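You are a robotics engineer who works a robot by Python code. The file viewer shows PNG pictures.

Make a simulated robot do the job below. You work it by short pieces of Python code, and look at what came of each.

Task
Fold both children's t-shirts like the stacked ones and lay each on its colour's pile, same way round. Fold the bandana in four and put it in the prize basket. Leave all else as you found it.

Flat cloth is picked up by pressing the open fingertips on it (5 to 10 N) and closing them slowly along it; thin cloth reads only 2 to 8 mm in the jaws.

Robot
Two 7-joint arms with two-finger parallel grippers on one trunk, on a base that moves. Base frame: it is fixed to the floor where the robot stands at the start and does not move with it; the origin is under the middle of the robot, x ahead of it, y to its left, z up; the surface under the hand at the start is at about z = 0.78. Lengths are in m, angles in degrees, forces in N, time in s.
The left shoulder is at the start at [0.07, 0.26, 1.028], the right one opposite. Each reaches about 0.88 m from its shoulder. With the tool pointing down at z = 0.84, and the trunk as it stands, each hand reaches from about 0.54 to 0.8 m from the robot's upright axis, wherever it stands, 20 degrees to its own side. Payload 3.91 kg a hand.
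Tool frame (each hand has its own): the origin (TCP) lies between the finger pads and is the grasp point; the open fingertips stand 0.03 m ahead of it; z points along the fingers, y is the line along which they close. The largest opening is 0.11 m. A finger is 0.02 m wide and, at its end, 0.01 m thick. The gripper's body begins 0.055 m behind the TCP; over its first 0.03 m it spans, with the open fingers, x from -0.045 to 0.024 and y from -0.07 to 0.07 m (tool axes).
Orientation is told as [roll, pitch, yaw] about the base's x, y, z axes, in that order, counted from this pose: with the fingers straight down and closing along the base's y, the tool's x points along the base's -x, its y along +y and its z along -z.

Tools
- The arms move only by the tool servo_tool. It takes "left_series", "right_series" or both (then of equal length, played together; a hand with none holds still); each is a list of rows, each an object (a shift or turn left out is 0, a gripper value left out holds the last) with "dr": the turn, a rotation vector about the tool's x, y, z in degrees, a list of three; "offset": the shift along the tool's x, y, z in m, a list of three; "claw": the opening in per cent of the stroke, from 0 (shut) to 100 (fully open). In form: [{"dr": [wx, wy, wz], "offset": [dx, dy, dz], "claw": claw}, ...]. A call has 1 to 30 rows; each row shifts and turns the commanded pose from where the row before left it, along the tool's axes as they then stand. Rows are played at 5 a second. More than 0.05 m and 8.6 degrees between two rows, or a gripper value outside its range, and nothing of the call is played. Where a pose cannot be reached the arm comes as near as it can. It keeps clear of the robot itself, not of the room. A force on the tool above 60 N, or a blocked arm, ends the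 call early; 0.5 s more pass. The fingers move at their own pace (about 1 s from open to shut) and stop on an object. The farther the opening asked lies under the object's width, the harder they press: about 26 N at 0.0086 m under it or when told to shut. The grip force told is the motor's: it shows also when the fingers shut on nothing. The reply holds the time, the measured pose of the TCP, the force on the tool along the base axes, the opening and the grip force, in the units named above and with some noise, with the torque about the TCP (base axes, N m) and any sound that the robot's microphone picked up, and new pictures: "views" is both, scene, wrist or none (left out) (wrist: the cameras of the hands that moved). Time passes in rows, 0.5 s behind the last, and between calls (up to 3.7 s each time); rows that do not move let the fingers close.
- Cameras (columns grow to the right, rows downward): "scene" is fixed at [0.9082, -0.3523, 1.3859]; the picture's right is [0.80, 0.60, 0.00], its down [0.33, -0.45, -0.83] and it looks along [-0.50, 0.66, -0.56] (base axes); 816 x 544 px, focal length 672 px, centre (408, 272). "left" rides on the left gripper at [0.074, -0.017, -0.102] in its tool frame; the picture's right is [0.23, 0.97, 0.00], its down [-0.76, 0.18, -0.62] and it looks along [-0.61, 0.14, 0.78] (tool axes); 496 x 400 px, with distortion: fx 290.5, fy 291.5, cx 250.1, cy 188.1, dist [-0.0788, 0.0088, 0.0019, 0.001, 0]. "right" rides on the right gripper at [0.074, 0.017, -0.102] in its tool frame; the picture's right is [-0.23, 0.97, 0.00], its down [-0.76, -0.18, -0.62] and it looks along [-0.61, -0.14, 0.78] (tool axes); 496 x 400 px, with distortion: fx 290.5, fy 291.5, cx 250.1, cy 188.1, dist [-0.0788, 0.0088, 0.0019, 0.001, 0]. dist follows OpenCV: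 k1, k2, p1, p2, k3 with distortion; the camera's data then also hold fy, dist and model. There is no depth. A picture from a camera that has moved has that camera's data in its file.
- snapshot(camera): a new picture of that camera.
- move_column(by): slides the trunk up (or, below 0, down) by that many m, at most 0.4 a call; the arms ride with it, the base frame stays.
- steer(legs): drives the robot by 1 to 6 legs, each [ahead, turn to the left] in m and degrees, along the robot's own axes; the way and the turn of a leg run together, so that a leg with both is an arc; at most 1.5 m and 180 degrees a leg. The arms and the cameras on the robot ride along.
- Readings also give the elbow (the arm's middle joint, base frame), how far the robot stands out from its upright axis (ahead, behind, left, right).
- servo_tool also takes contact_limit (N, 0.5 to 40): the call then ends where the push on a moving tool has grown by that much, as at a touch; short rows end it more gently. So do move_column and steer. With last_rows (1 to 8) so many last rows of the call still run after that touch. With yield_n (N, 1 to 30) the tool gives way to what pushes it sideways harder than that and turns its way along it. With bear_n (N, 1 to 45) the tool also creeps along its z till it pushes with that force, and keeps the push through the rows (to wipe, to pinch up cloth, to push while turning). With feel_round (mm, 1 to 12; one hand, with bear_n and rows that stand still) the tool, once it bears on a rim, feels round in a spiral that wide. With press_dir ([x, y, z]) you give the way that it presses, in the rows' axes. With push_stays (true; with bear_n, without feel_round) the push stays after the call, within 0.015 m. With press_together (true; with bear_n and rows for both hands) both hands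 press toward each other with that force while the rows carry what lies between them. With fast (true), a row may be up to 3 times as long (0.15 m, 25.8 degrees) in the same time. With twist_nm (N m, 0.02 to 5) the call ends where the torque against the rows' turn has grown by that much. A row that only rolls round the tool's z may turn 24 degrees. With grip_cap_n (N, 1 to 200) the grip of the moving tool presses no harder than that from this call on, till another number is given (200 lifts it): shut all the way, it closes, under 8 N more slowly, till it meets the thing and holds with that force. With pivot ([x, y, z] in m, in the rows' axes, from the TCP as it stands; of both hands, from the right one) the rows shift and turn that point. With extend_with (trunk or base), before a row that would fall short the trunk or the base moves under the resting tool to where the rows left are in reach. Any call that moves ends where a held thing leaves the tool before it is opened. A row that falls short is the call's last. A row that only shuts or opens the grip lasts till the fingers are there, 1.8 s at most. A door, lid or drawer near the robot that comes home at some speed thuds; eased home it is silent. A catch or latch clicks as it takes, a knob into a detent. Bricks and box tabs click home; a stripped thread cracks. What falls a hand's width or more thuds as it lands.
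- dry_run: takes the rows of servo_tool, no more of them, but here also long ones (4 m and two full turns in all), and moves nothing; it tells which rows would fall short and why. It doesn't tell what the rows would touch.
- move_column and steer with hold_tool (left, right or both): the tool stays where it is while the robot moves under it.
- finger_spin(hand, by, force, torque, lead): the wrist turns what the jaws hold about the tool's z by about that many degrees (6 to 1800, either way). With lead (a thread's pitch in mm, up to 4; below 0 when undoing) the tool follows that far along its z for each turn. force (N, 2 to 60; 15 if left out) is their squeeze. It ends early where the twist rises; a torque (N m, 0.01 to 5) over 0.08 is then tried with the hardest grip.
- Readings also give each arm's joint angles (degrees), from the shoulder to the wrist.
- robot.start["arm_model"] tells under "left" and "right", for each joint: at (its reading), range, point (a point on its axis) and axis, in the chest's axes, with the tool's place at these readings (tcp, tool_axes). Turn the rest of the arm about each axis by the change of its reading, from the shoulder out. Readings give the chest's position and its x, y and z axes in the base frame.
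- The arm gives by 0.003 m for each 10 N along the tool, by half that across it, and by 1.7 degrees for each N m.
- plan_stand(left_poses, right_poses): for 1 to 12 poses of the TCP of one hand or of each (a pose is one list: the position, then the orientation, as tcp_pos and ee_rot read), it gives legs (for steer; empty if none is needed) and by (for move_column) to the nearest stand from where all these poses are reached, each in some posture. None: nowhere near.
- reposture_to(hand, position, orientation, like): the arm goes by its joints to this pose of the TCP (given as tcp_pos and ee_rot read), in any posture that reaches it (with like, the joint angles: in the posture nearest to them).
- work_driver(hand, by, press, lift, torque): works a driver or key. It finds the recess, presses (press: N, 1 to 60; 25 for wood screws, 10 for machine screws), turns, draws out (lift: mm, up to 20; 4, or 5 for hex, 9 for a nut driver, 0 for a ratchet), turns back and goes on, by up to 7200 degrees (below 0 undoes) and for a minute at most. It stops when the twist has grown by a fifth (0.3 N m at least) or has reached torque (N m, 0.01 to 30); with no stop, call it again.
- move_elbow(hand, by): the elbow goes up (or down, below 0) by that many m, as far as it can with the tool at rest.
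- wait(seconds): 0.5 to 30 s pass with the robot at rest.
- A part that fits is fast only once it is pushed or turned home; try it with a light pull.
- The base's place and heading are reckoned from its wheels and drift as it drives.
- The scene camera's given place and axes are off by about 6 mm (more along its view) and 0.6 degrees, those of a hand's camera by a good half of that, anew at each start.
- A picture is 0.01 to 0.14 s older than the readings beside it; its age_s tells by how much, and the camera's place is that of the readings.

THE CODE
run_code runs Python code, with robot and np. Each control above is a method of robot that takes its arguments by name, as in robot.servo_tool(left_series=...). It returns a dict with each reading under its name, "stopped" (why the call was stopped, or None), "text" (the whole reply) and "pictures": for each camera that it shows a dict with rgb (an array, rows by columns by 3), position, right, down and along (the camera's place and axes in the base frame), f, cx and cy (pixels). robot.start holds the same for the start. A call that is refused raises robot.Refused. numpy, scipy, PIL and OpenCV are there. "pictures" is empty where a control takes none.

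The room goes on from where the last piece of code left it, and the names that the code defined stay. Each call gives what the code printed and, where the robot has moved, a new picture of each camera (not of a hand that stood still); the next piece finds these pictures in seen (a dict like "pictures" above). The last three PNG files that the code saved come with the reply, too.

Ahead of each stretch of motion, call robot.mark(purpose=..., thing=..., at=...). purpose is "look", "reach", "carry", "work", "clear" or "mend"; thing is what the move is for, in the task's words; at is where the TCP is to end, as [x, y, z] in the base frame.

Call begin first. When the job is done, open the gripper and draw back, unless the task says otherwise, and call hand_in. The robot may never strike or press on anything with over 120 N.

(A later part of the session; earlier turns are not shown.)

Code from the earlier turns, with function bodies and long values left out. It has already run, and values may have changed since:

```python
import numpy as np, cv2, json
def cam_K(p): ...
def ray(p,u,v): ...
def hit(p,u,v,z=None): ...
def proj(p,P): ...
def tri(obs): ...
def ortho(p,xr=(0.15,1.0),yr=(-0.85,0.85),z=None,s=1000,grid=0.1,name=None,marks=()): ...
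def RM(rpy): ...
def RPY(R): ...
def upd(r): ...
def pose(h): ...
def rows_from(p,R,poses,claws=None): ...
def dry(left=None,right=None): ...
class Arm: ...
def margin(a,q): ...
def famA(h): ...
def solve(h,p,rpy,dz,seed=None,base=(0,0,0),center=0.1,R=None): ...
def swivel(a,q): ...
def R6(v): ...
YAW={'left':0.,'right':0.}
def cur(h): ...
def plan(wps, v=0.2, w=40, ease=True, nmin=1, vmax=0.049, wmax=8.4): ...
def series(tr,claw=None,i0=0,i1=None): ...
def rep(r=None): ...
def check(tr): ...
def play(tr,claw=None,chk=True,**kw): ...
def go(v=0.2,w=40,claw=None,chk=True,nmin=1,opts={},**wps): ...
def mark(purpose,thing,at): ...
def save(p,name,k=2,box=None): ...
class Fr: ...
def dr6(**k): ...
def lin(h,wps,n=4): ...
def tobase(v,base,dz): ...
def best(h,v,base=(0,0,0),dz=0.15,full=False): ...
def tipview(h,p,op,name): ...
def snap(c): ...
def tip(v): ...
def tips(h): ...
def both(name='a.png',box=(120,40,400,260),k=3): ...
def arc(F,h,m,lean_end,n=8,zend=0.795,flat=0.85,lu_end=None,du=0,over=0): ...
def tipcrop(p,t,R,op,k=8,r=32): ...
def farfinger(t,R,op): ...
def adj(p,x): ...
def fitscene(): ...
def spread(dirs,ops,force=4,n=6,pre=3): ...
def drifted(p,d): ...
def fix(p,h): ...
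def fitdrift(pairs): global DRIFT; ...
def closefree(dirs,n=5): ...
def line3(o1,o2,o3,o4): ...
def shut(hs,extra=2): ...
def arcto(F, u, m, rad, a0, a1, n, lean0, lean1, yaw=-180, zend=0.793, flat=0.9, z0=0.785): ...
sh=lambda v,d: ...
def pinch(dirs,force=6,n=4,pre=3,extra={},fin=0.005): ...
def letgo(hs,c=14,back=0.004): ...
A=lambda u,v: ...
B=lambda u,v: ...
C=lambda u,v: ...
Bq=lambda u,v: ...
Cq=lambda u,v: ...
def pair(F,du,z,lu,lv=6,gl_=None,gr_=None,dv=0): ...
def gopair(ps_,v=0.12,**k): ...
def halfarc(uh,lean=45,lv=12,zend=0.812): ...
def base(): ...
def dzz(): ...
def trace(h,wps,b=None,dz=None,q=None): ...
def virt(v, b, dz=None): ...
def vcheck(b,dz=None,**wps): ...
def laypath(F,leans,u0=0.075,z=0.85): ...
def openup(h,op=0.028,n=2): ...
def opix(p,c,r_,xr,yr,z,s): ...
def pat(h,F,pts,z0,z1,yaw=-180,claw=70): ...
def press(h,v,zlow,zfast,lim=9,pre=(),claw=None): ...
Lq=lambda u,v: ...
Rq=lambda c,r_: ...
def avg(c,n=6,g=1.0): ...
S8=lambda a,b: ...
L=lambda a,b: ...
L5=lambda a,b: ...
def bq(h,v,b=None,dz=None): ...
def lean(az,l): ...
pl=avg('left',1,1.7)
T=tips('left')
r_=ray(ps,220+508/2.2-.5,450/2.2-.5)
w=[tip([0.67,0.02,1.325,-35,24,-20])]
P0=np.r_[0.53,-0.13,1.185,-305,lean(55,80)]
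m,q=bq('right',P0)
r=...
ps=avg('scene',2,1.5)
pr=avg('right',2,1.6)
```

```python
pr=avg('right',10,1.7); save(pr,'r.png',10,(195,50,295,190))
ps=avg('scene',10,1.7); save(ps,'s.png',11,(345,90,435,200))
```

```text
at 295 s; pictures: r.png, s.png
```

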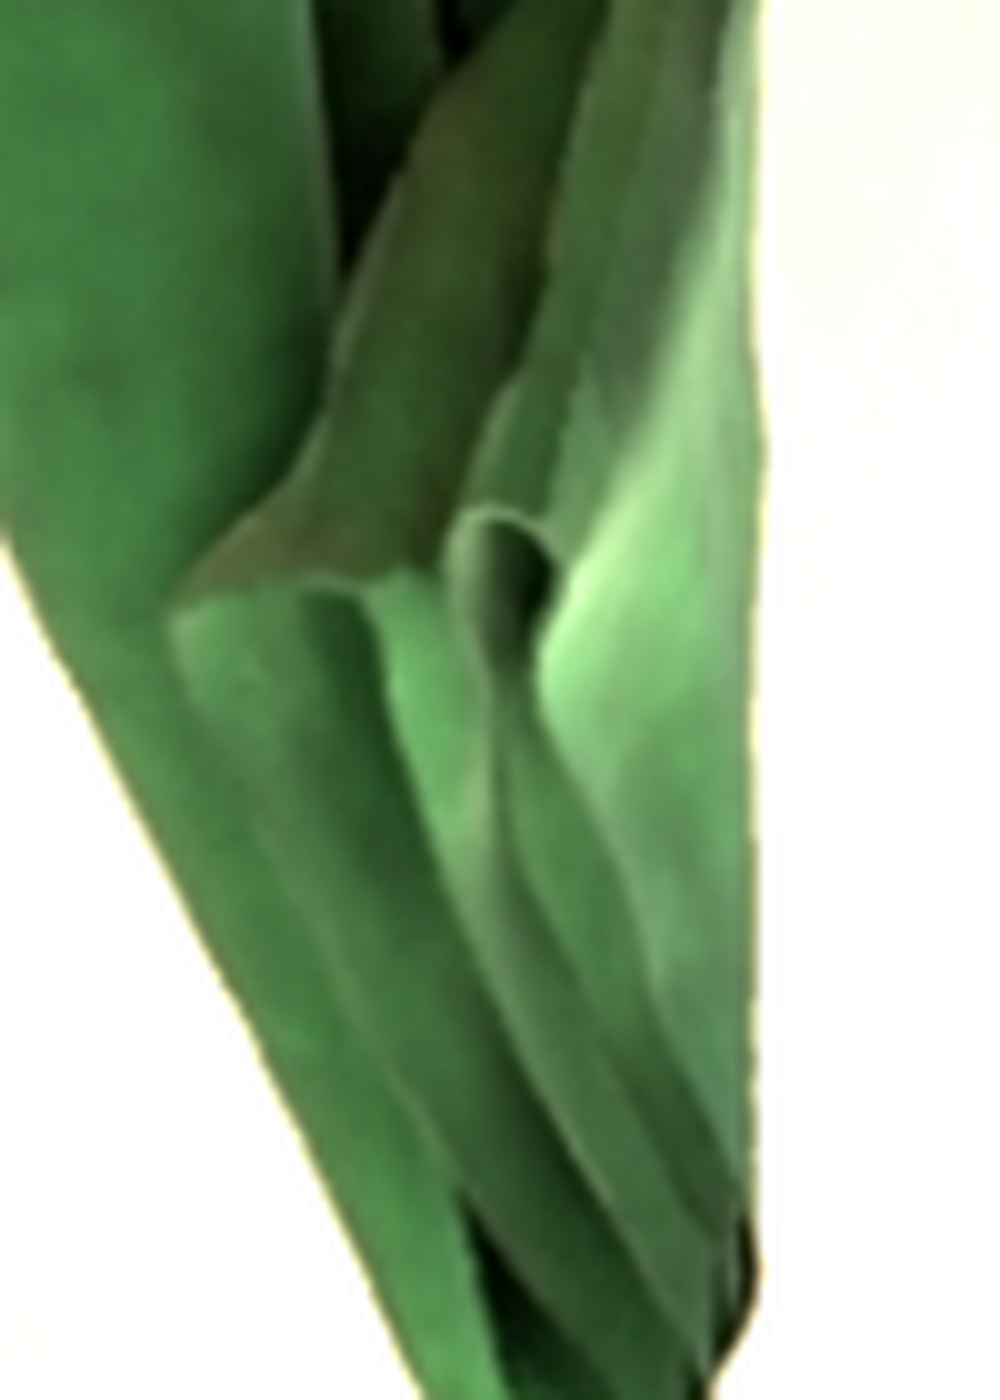

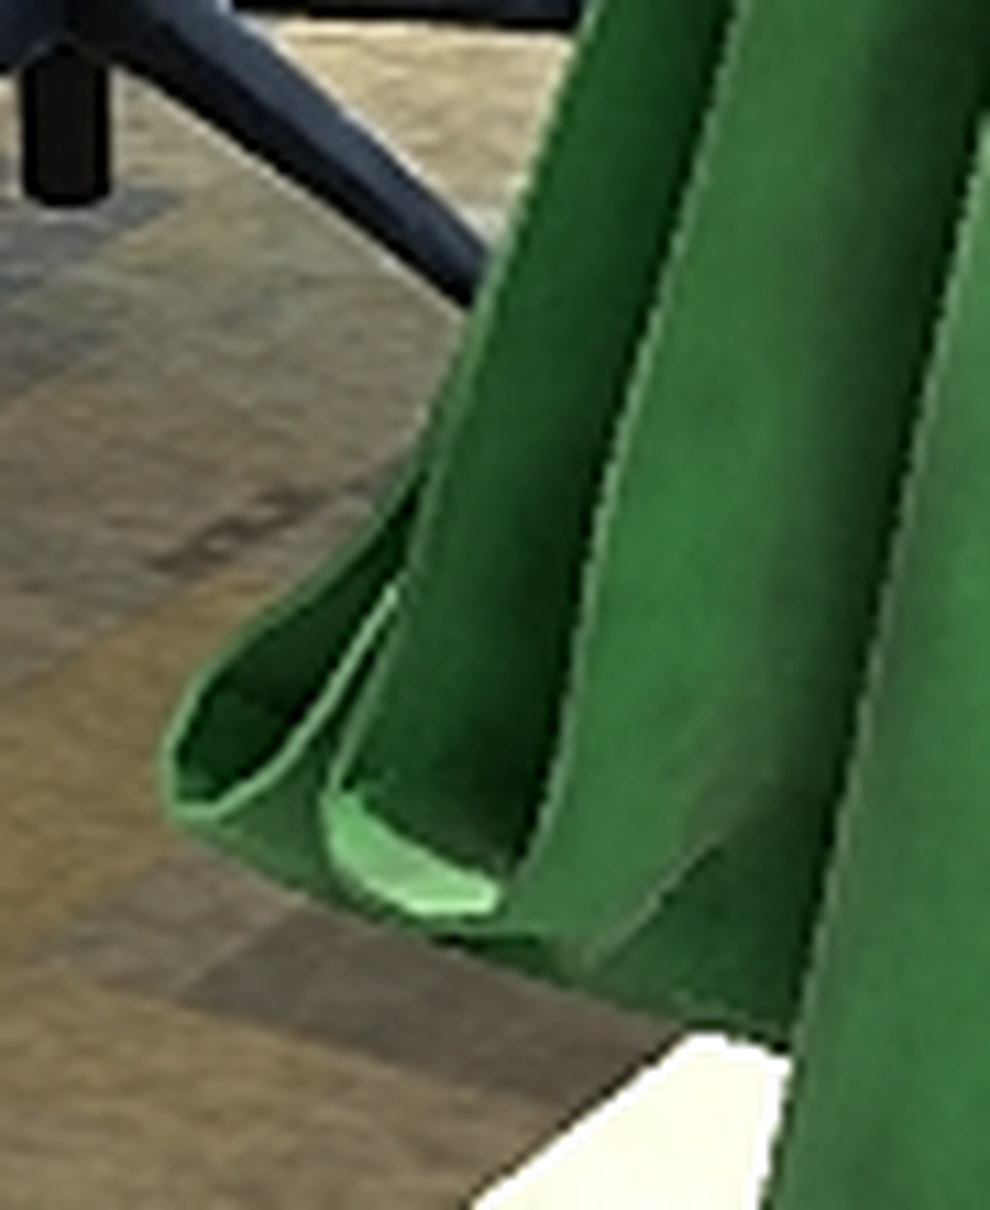

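```python
R10=lambda a,b:(195+a/10-.5,50+b/10-.5);S11=lambda a,b:(345+a/11-.5,90+b/11-.5)
for n,a,b in [('c1 bottom',(185,812),(495,510)),('c1 outer',(200,680),(545,620)),('c1 inner',(290,750),(445,590)),('c1 in top',(395,590),(487,700)),('c2 inner side',(325,800),(365,592)),('c2 far side',(500,900),(172,610)),('c2 mid',(420,912),(280,578))]:
    X,e=tri([(ps,*S11(*a)),(pr,*R10(*b))]);print(n,X.round(4),np.round(e,4))
# seam of corner 1 further in
for a in [(450,945),(780,1050)]:
  for b in [(560,260),(580,130),(600,30),(570,400),(640,250)]:
    X,e=tri([(ps,*S11(*a)),(pr,*R10(*b))]);print(a,b,X.round(4),np.round(e,4))
print(tips('left'))
```

```text
c1 bottom [ 0.6228 -0.0217  1.1818] [0.0003 0.0003]
c1 outer [ 0.6224 -0.0198  1.1913] [0.0015 0.0015]
c1 inner [ 0.6313 -0.0213  1.1885] [0.0005 0.0005]
c1 in top [ 0.6352 -0.0159  1.1997] [0.0017 0.0017]
c2 inner side [ 0.6374 -0.0249  1.1877] [0. 0.]
c2 far side [ 0.6561 -0.0305  1.1874] [0.001 0.001]
c2 mid [ 0.6462 -0.0268  1.1845] [0.001 0.001]
(450, 945) (560, 260) [ 0.6269 -0.0002  1.1652] [0.0001 0.0001]
(450, 945) (580, 130) [0.6234 0.005  1.1582] [0.0036 0.0036]
(450, 945) (600, 30) [0.6204 0.009  1.1528] [0.0063 0.0063]
(450, 945) (570, 400) [ 0.6289 -0.0044  1.1727] [0.005 0.005]
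(450, 945) (640, 250) [0.6225 0.0044 1.1643] [0.0021 0.0021]
(780, 1050) (560, 260) [0.6421 0.0143 1.1626] [0.0057 0.0057]
(780, 1050) (580, 130) [0.6387 0.0203 1.155 ] [0.0019 0.0019]
(780, 1050) (600, 30) [0.6358 0.0251 1.1491] [0.0009 0.0009]
(780, 1050) (570, 400) [0.6439 0.0093 1.1708] [0.0109 0.0109]
(780, 1050) (640, 250) [0.6376 0.0194 1.1616] [0.008 0.008]
[0.66964031 0.01934936 1.32472627]
at 295 s; pictures: none, as the robot has not moved
```

```python
azA=38;A_=np.array([np.cos(np.radians(azA)),np.sin(np.radians(azA))]);N_=np.array([A_[1],-A_[0]])
pts={'c1b':(0.6228,-0.0217),'c1i':(0.6313,-0.0213),'c2i':(0.6374,-0.0249),'c2m':(0.6462,-0.0268)}
for k,v in pts.items(): print(k,round(A_@v,4),round(N_@v,4))
OP=0.036
def AN(a,n,z=1.183,l=86): # a,n: tip of the inner finger's inner face
    return tip(np.r_[A_*a+N_*(n-OP/2),z,azA-360,lean(azA,l)])
a1=A_@pts['c1b'];n1=N_@pts['c1i']
w=[AN(a1-0.04,n1+0.006),AN(a1+0.004,n1+0.006)]
trace('right',w)
mark('reach','green t-shirt hem corner',w[-1])
r=go(v=0.07,w=25,claw={'right':OP/0.0011},right=w); rep(r)
pr=avg('right',5,1.7); save(pr,'r.png',6,(170,40,330,200))
ps=avg('scene',5,1.7); save(ps,'s.png',7,(290,80,440,220))
```

```text
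c1b 0.4774 0.4005
c1i 0.4844 0.4055
c2i 0.4869 0.412
c2m 0.4927 0.419
[   0.56   -0.06    1.19 -322.     67.77   52.95] q [ 46.  42. -60. 130.   4. -47.  57.] m 14 err 0.0 elbow [ 0.34 -0.47  1.12]
[   0.6    -0.03    1.19 -322.     67.77   52.95] q [ 45.  35. -53. 122.  -3. -45.  57.] m 22 err 0.0 elbow [ 0.35 -0.43  1.09]
left [  0.658   0.03    1.35  -35.115  24.197 -20.199] F [-0.2, 1.2, 1.3] op 0.0019 g 26.0 q [119.7, -3.2, -93.5, 47.8, -73.5, 20.7, 108.8]
right [   0.598   -0.032    1.185 -321.691   67.688   53.06 ] F [0.4, 0.1, -0.3] op 0.036 g 0.1 q [63.0, 40.9, -80.1, 121.4, 13.0, -44.9, 63.1]
t 297.4 base [-0.0091, -0.0046, 6.0] chest [-0.0115, -0.0023, 1.3095] stopped None
  > right joints allow a turn about the tool's z of: [110.0, -240.0]
at 297 s; pictures: scene, right, r.png, s.png
```

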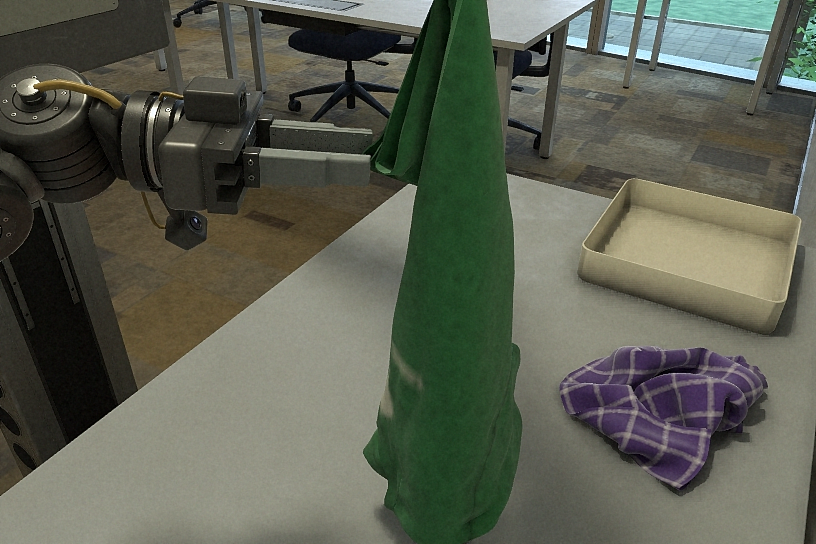

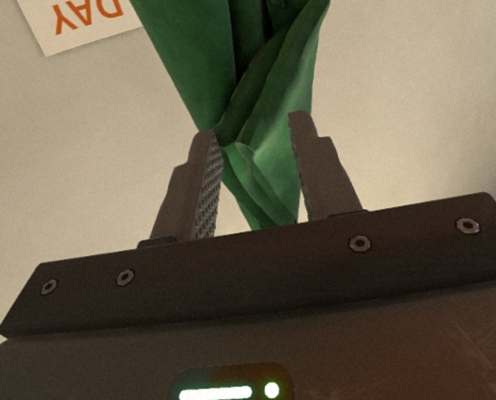

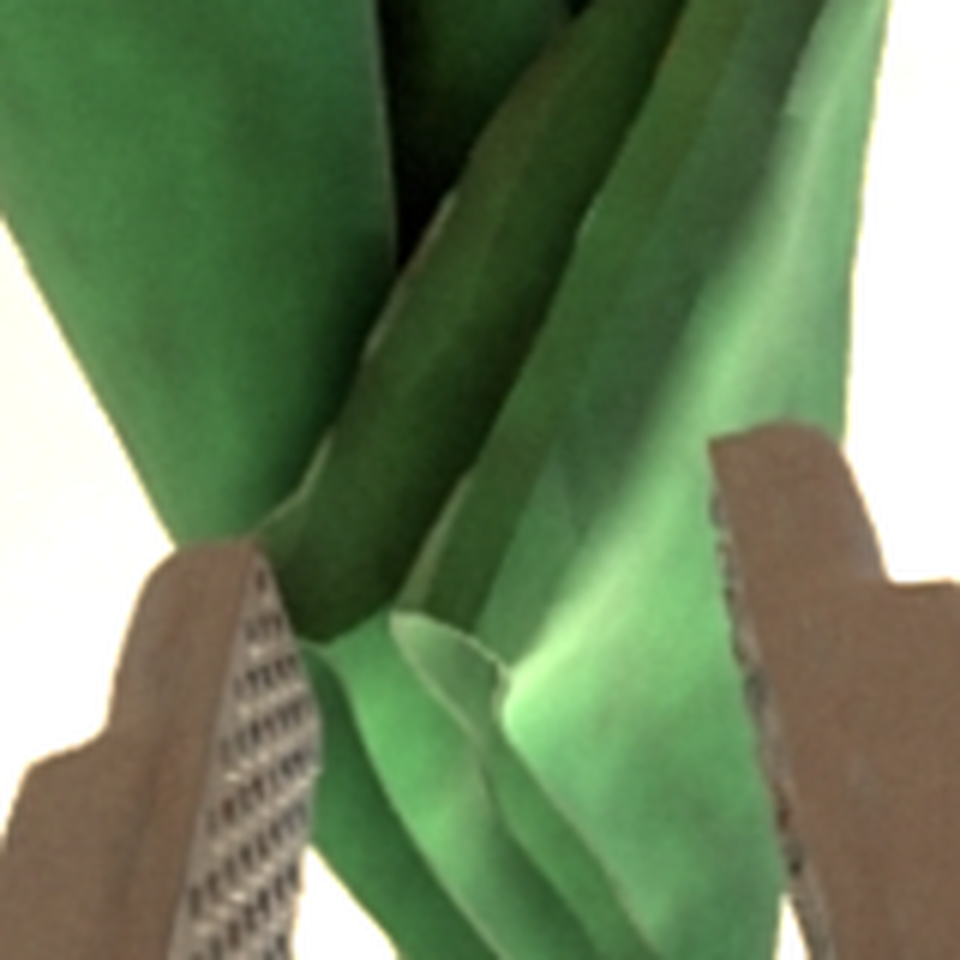

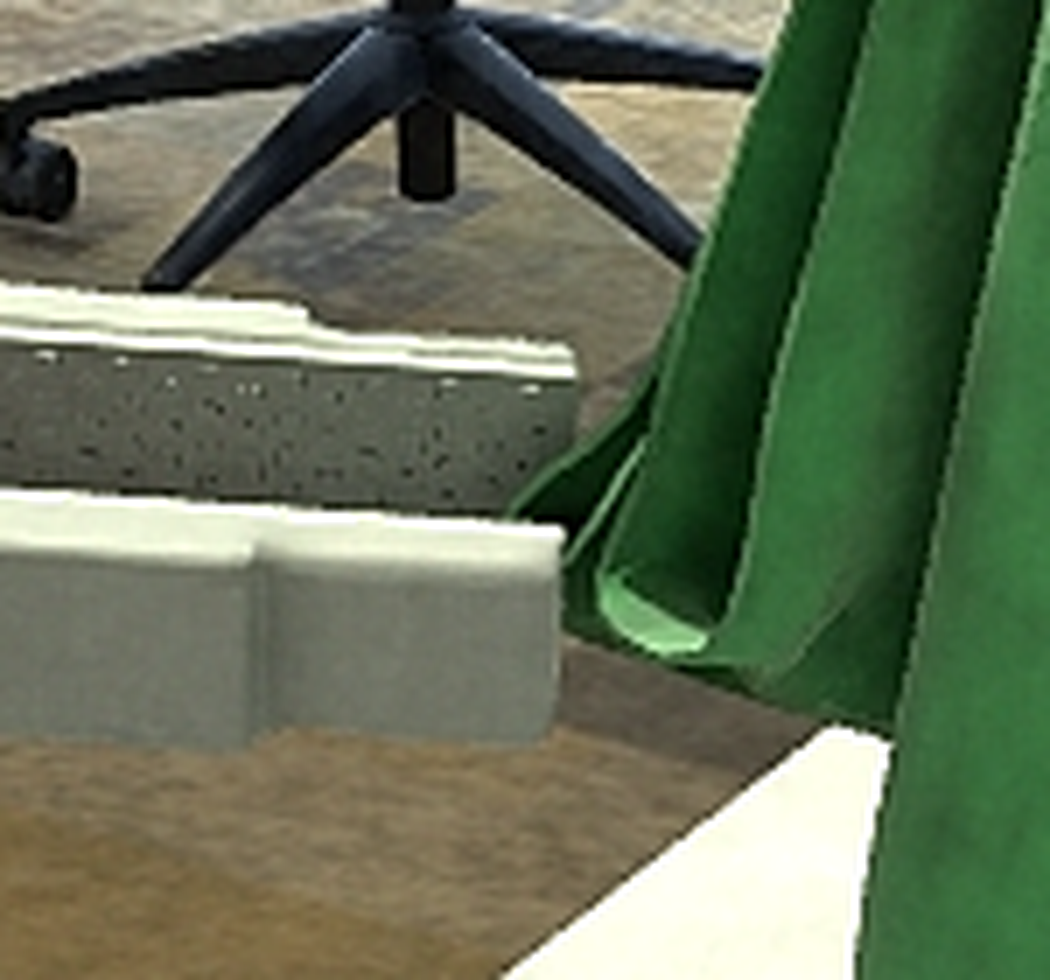

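```python
w=[AN(a1+0.007,n1+0.004),AN(a1+0.009,n1-0.010),AN(a1+0.020,n1-0.013)]
r=go(v=0.04,right=w)
pr=avg('right',1,1.7); save(pr,'r.png',6,(170,40,330,200))
ps=avg('scene',1,1.7); save(ps,'s.png',7,(290,80,440,220))
```

```text
at 300 s; pictures: scene, right, r.png, s.png
```

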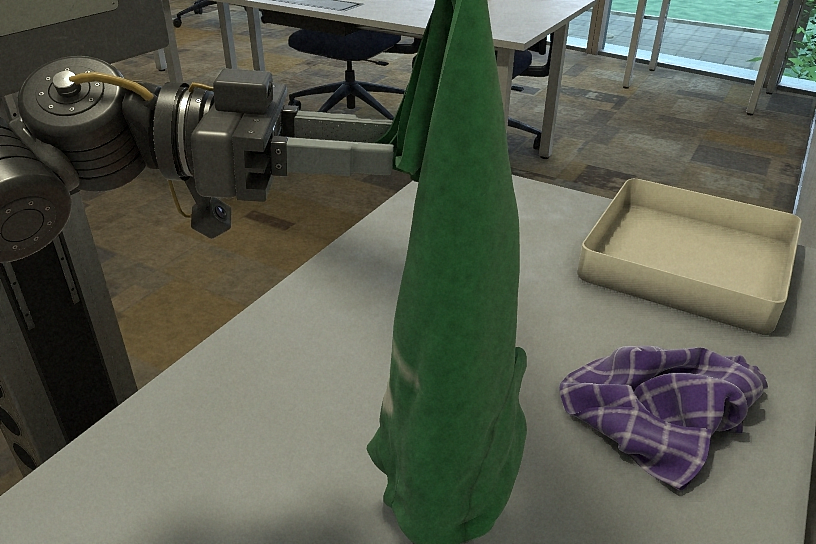

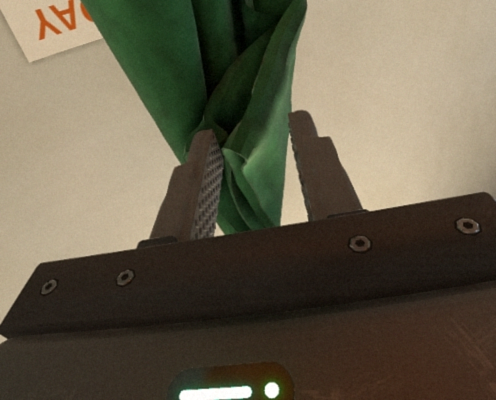

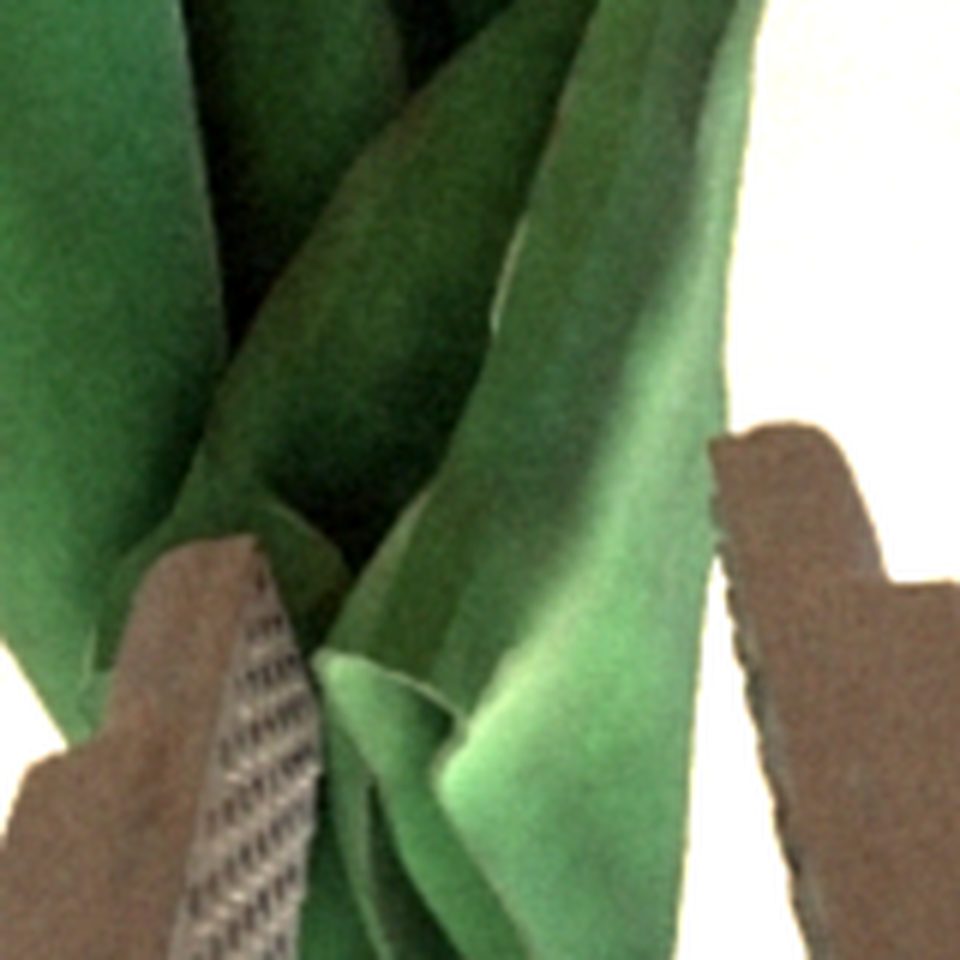

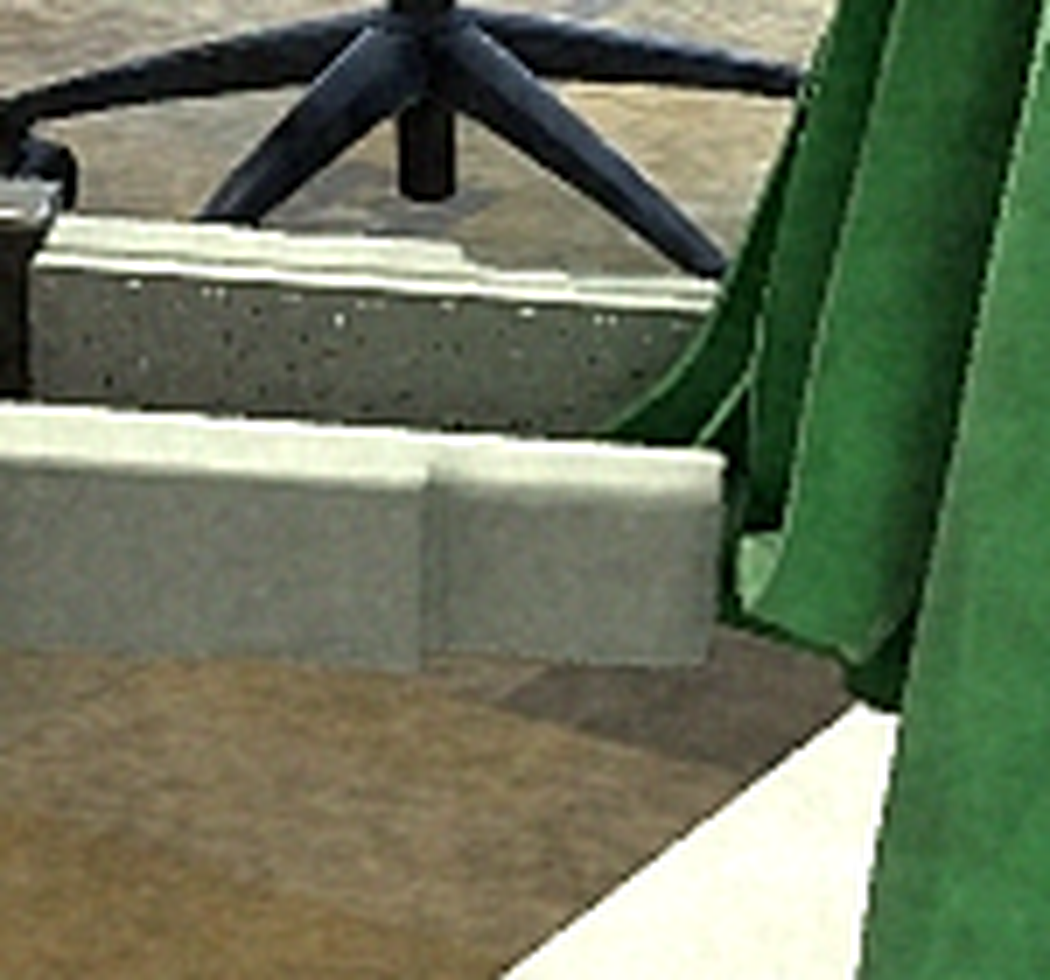

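```python
r=closefree({'right':N_*0.010+A_*0.002}); rep(r)
pr=avg('right',1,1.7); save(pr,'r.png',6,(170,40,330,200))
ps=avg('scene',1,1.7); save(ps,'s.png',7,(290,80,440,220))
```

```text
left [  0.658   0.03    1.35  -35.115  24.197 -20.199] F [0.0, 1.2, 1.3] op 0.0019 g 26.5 q [119.7, -3.2, -93.5, 47.8, -73.5, 20.7, 108.8]
right [   0.607   -0.014    1.185 -321.947   67.675   53.067] F [0.4, 0.2, -0.3] op 0.0032 g 3.2 q [63.1, 37.9, -79.3, 118.6, 12.0, -45.1, 63.4]
t 306.4 base [-0.0091, -0.0046, 6.0] chest [-0.0116, -0.0023, 1.3095] stopped None
  > right joints allow a turn about the tool's z of: [120.0, -250.0]
at 306 s; pictures: scene, right, r.png, s.png
```

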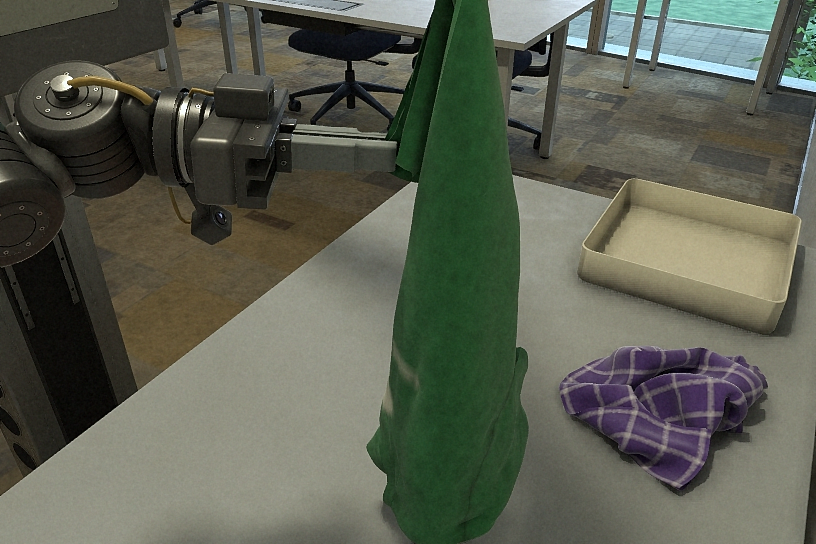

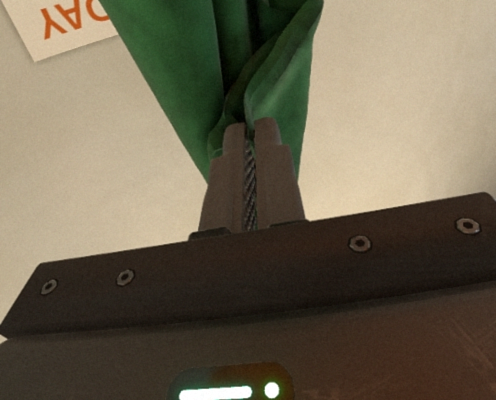

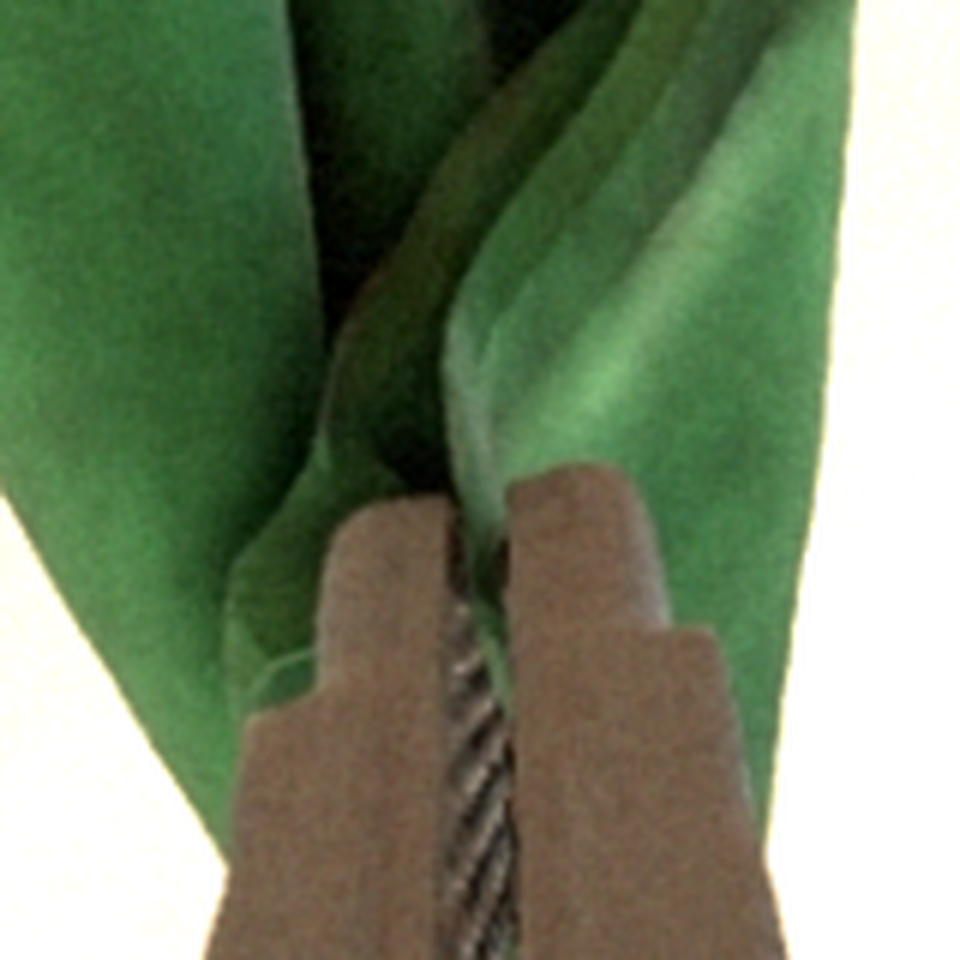

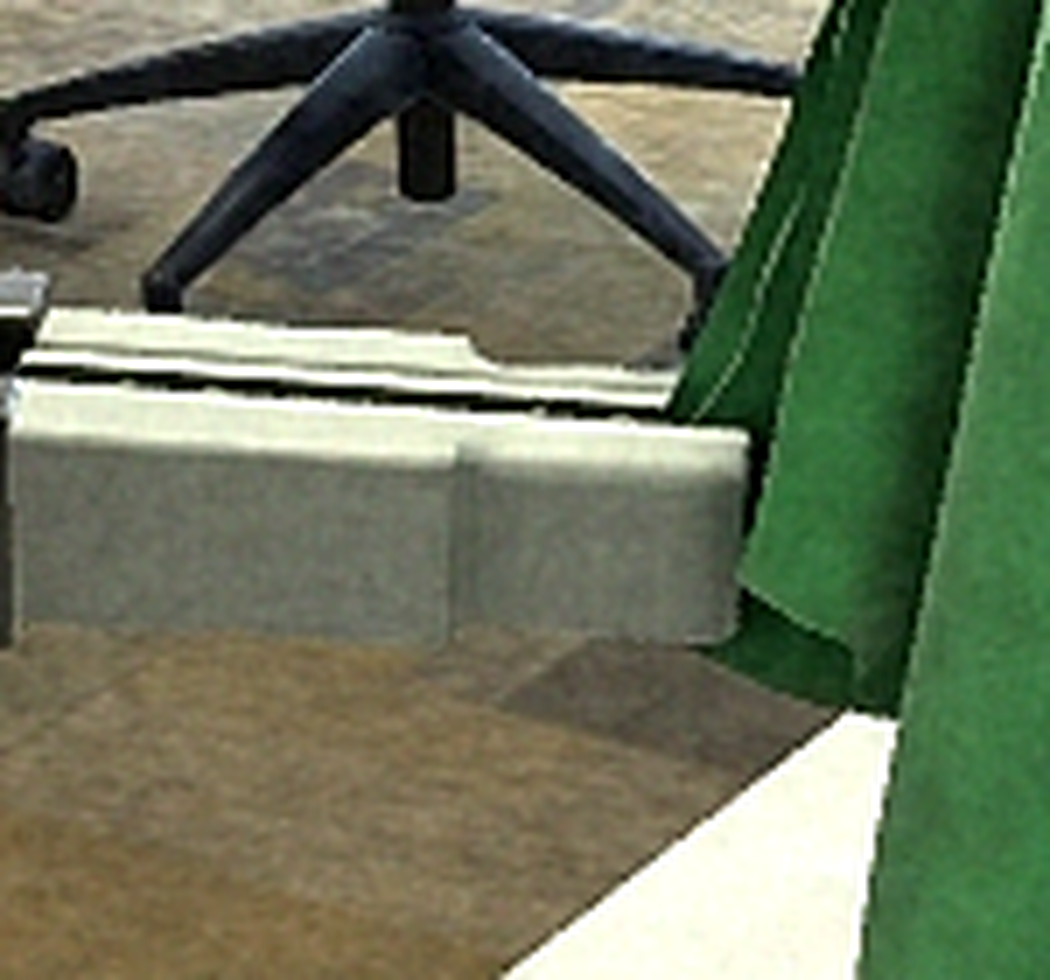

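```python
wr=[tip(np.r_[0.615,-0.015,1.20,-318,lean(42,82)]),tip(np.r_[0.60,-0.05,1.27,-305,lean(55,68)]),tip(np.r_[0.60,-0.045,1.37,-290,lean(70,50)])]
wl=[tip([0.665,0.03,1.325,-40,24,-20]),tip([0.64,0.07,1.335,-60,22,-24]),tip([0.615,0.105,1.35,-80,20,-30])]
tr=plan({'left':wl,'right':wr},v=0.1,w=25)
print(np.round([np.linalg.norm(a[:3]+0.03*R6(a)[:,2]-b[:3]-0.03*R6(b)[:,2]) for a,b in zip(tr['left'],tr['right'])],3))
trace('right',wr)
mark('work','green t-shirt',wr[-1])
tr={h:np.vstack([cur(h),cur(h),A]) for h,A in tr.items()}
r=play(tr); rep(r)
```

```text
[0.146 0.143 0.139 0.138 0.14  0.141 0.143 0.142 0.141 0.142 0.144 0.147 0.15  0.152]
[   0.59   -0.03    1.2  -318.     60.94   54.87] q [ 58.  41. -61. 123. -15. -44.  76.] m 21 err 0.0 elbow [ 0.38 -0.45  1.16]
[   0.58   -0.07    1.28 -305.     39.     55.7 ] q [ 86.  48. -66. 120. -45. -16. 106.] m 24 err 0.0 elbow [ 0.39 -0.49  1.3 ]
[   0.59   -0.07    1.39 -290.     17.1    46.98] q [119.  38. -87.  94. -55.  24. 102.] m 29 err 0.0 elbow [ 0.38 -0.44  1.47]
left [  0.605   0.12    1.375 -79.903  19.971 -30.166] F [-0.4, 0.4, 2.2] op 0.0019 g 26.0 q [122.3, 18.6, -92.7, 73.7, -66.5, 28.3, 74.0]
right [   0.591   -0.065    1.39  -290.007   17.003   47.127] F [0.9, 1.6, -0.6] op 0.0032 g 3.6 q [115.9, 37.5, -80.9, 92.8, -60.2, 22.7, 99.8]
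t 310.0 base [-0.0091, -0.0046, 6.0] chest [-0.0119, -0.0013, 1.3088] stopped None
  > left joints allow a turn about the tool's z of: [280.0, -100.0]
  > right joints allow a turn about the tool's z of: [80.0, -290.0]
at 310 s; pictures: scene, right, left
```

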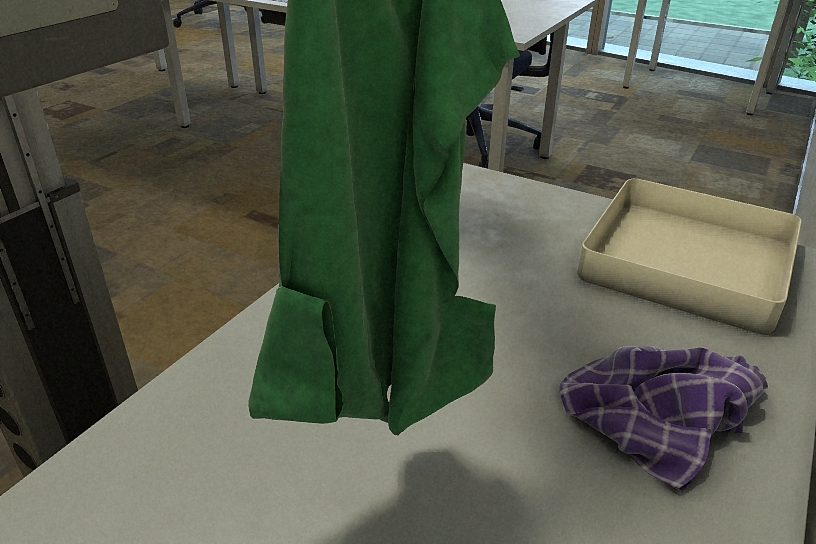

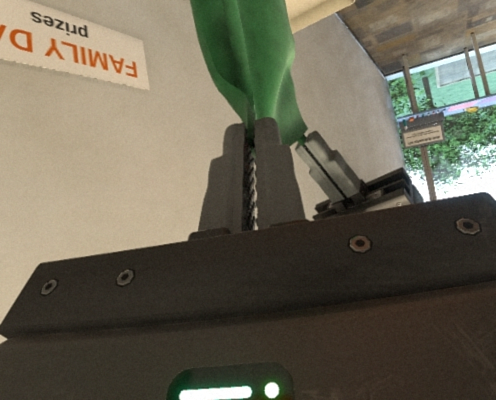

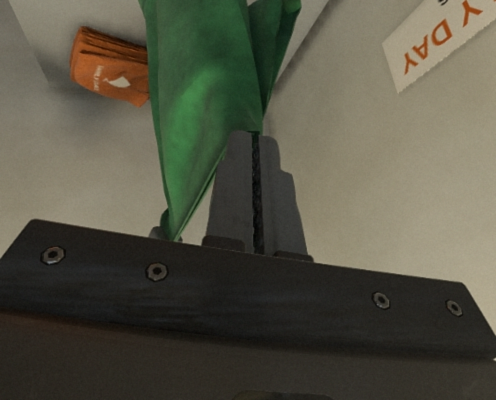

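```python
r=shut(['right']); rep(r)
ps=avg('scene',1,1.5); save(ps,'s.png',2.4,(200,0,580,480))
```

```text
left [  0.606   0.119   1.374 -79.833  19.919 -30.152] F [-0.2, 0.6, 2.4] op 0.0019 g 26.0 q [122.3, 18.6, -92.7, 73.7, -66.5, 28.3, 74.0]
right [   0.592   -0.066    1.389 -290.006   17.037   47.221] F [0.9, 1.5, -1.0] op 0.0032 g 3.6 q [115.8, 37.6, -80.9, 92.9, -60.1, 22.5, 99.9]
t 314.5 base [-0.0091, -0.0046, 6.0] chest [-0.0116, -0.0022, 1.3088] stopped None
  > right joints allow a turn about the tool's z of: [80.0, -290.0]
at 315 s; pictures: scene, s.png
```

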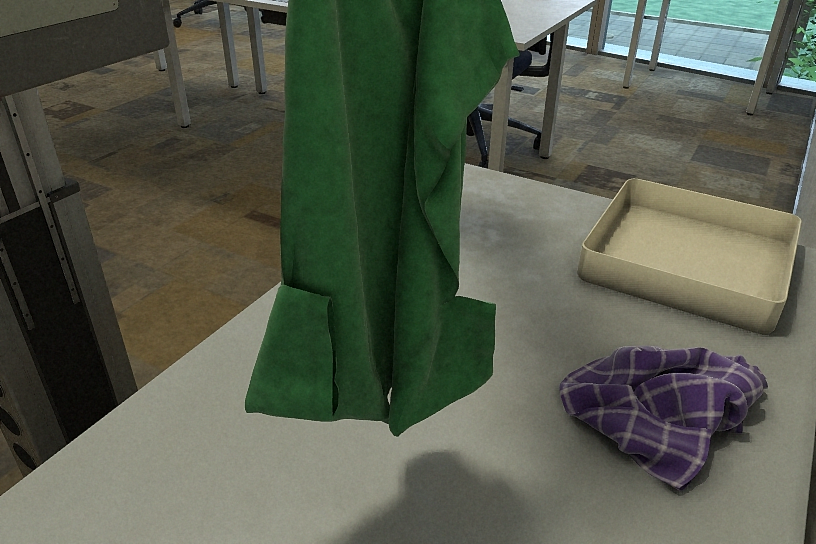

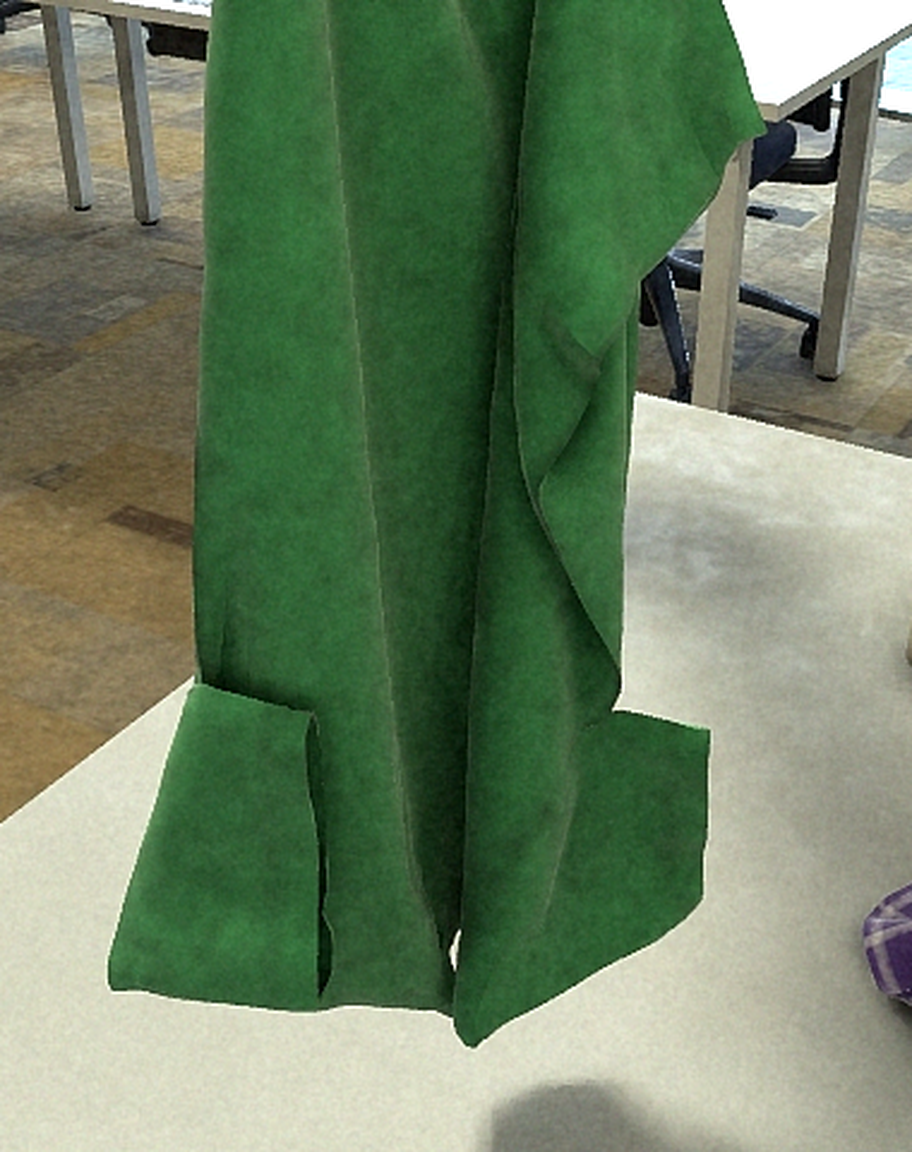

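```python
r=upd(robot.servo_tool(right_series=[{'claw':0},{}],grip_cap_n=200)); rep(r)
```

```text
left [  0.606   0.119   1.374 -79.833  19.919 -30.152] F [-0.4, 0.4, 2.4] op 0.0019 g 26.1 q [122.3, 18.6, -92.7, 73.7, -66.5, 28.3, 74.0]
right [   0.592   -0.066    1.389 -290.006   17.037   47.221] F [0.7, 1.5, -0.7] op 0.0032 g 3.3 q [115.8, 37.6, -80.9, 92.9, -60.1, 22.5, 99.9]
t 315.0 base [-0.0091, -0.0046, 6.0] chest [-0.0116, -0.0022, 1.3088] stopped None
  > right joints allow a turn about the tool's z of: [80.0, -290.0]
at 315 s; pictures: scene
```

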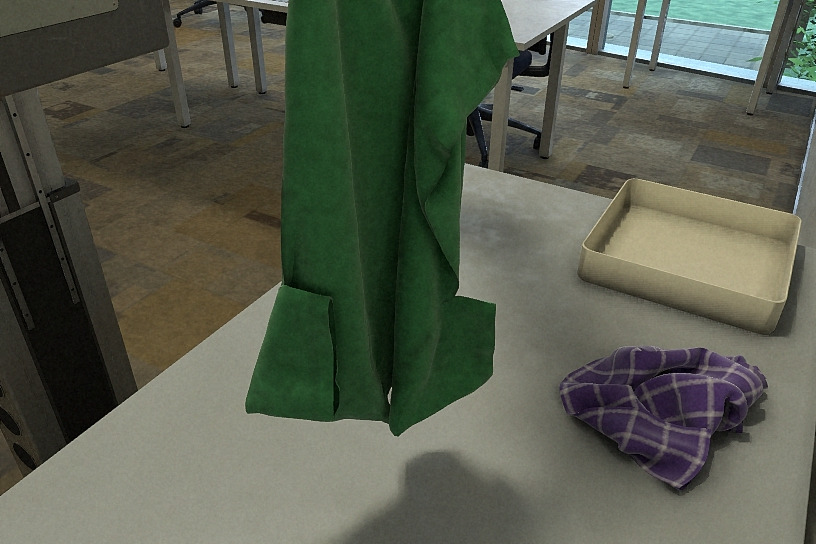

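```python
wl=[tip([0.61,0.105,1.31,-90,22,-42]),tip([0.605,0.075,1.27,-100,25,-55])]
wr=[tip(np.r_[0.60,-0.025,1.385,-287,lean(72,45)]),tip(np.r_[0.60,-0.01,1.40,-285,lean(75,40)])]
trace('left',wl);trace('right',wr)
mark('work','green t-shirt',wl[-1])
r=go(v=0.1,w=25,left=wl,right=wr)
a=cur('left');w=[sh(a,-0.025*R6(a)[:,2]),tip([0.56,0.19,1.22,-95,35,-60])]
mark('clear','green t-shirt',w[-1])
r=letgo(['left'],c=32,back=0.002)
r=go(v=0.15,left=w); rep(r)
```

```text
[  0.6    0.12   1.33 -90.    22.   -42.  ] q [115.  29. -93.  89. -49.  23.  71.] m 35 err 0.0 elbow [0.33 0.45 1.45]
[   0.59    0.1     1.28 -100.     25.    -55.  ] q [ 98.  34. -81.  97. -41.  12.  59.] m 43 err 0.0 elbow [0.34 0.48 1.36]
[   0.59   -0.05    1.41 -287.     13.91   42.8 ] q [126.  32. -95.  87. -55.  31. 101.] m 29 err 0.0 elbow [ 0.38 -0.4   1.51]
[   0.6    -0.03    1.42 -285.     10.35   38.64] q [ 131.   24. -102.   79.  -55.   40.   98.] m 29 err 0.0 elbow [ 0.37 -0.36  1.54]
left [  0.546   0.215   1.231 -95.12   35.204 -59.862] F [-0.6, 4.2, 5.1] op 0.0348 g 0.1 q [88.7, 55.9, -84.4, 112.3, -25.1, 8.9, 52.2]
right [   0.595   -0.029    1.423 -284.836   10.323   38.645] F [0.4, 0.3, -0.5] op 0.0031 g 2.9 q [124.8, 23.7, -88.2, 74.1, -70.0, 34.7, 89.6]
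t 320.7 base [-0.0091, -0.0046, 6.0] chest [-0.0116, -0.0021, 1.3086] stopped None
  > left joints allow a turn about the tool's z of: [230.0, -120.0]
at 321 s; pictures: scene, right, left
```

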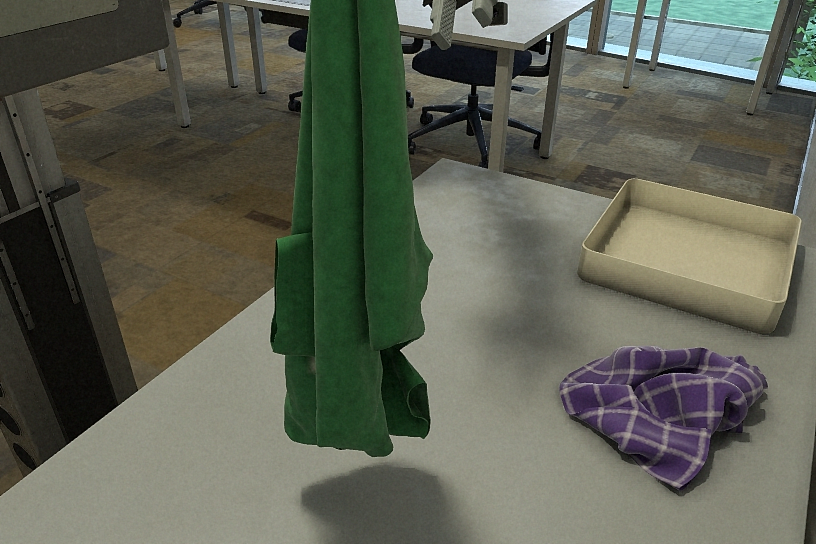

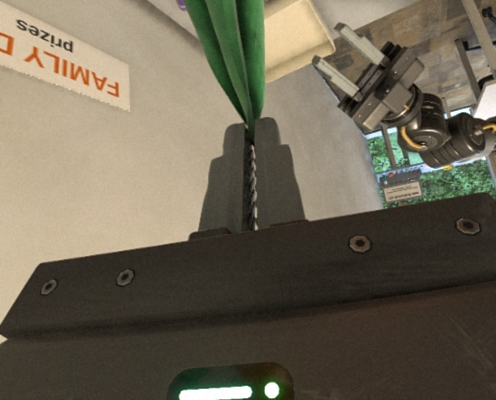

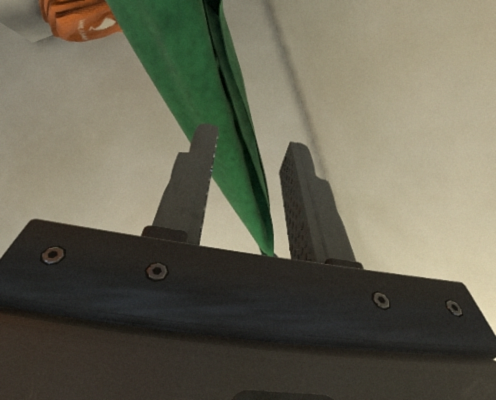

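```python
ps=avg('scene',1,1.5); save(ps,'s.png',3.2,(250,130,470,470))
T=tips('right');print(T)
r_=ray(ps,432,255)
for t in np.arange(0.54,0.70,0.02):
    X=ps['position']+t*r_;print(round(t,2),X.round(3),round(np.linalg.norm(X-T),3))
```

```text
[ 0.59987654 -0.01036954  1.4001187 ]
0.54 [0.652 0.027 1.092] 0.315
0.56 [0.642 0.041 1.081] 0.326
0.58 [0.632 0.055 1.07 ] 0.338
0.6 [0.623 0.068 1.06 ] 0.35
0.62 [0.613 0.082 1.049] 0.364
0.64 [0.604 0.096 1.038] 0.377
0.66 [0.594 0.11  1.027] 0.392
0.68 [0.584 0.124 1.016] 0.407
at 322 s; pictures: s.png
```

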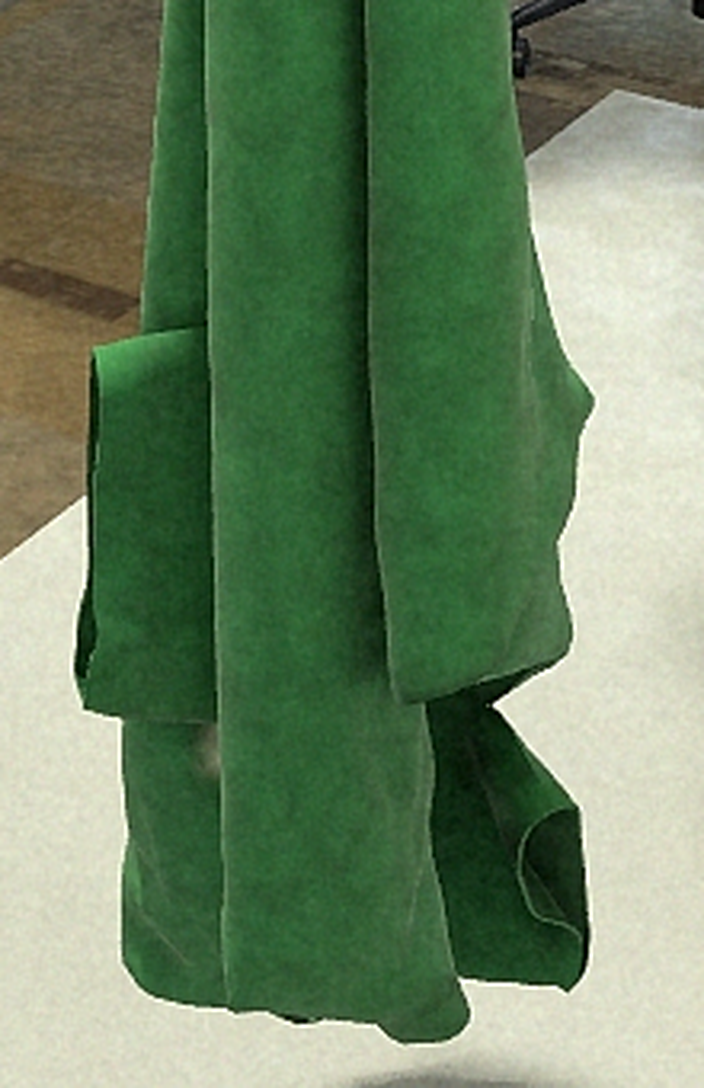

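```python
w=[tip(np.r_[0.578,0.16,1.065,-65,lean(-65,82)])]
trace('left',w+[tip(np.r_[0.625,0.06,1.055,-65,lean(-65,82)])])
mark('reach','green t-shirt hem corner',w[-1])
r=go(v=0.15,w=30,left=w); rep(r)
pl=avg('left',5,1.6); save(pl,'l.png',2.5)
ps=avg('scene',5,1.6); save(ps,'s.png',6,(370,180,530,350))
```

```text
[  0.57   0.19   1.07 -65.    34.65 -74.32] q [ 51.  45. -64.  95. -19.  20.  58.] m 49 err 0.0 elbow [0.24 0.53 1.14]
[  0.61   0.09   1.06 -65.    34.65 -74.32] q [ 52.  29. -61.  85. -24.  13.  53.] m 52 err 0.0 elbow [0.3  0.45 1.11]
left [  0.565   0.186   1.07  -65.195  34.255 -74.503] F [-0.6, 5.2, 6.2] op 0.0348 g 0.1 q [61.8, 47.2, -84.0, 95.5, -3.9, 21.3, 64.8]
right [   0.595   -0.029    1.423 -284.836   10.323   38.645] F [0.9, 0.6, -0.3] op 0.0031 g 2.8 q [124.7, 23.8, -88.2, 74.3, -69.9, 34.5, 89.6]
t 323.6 base [-0.0091, -0.0046, 6.0] chest [-0.0114, -0.0021, 1.3094] stopped None
  > left joints allow a turn about the tool's z of: [260.0, -120.0]
at 324 s; pictures: scene, left, l.png, s.png
```

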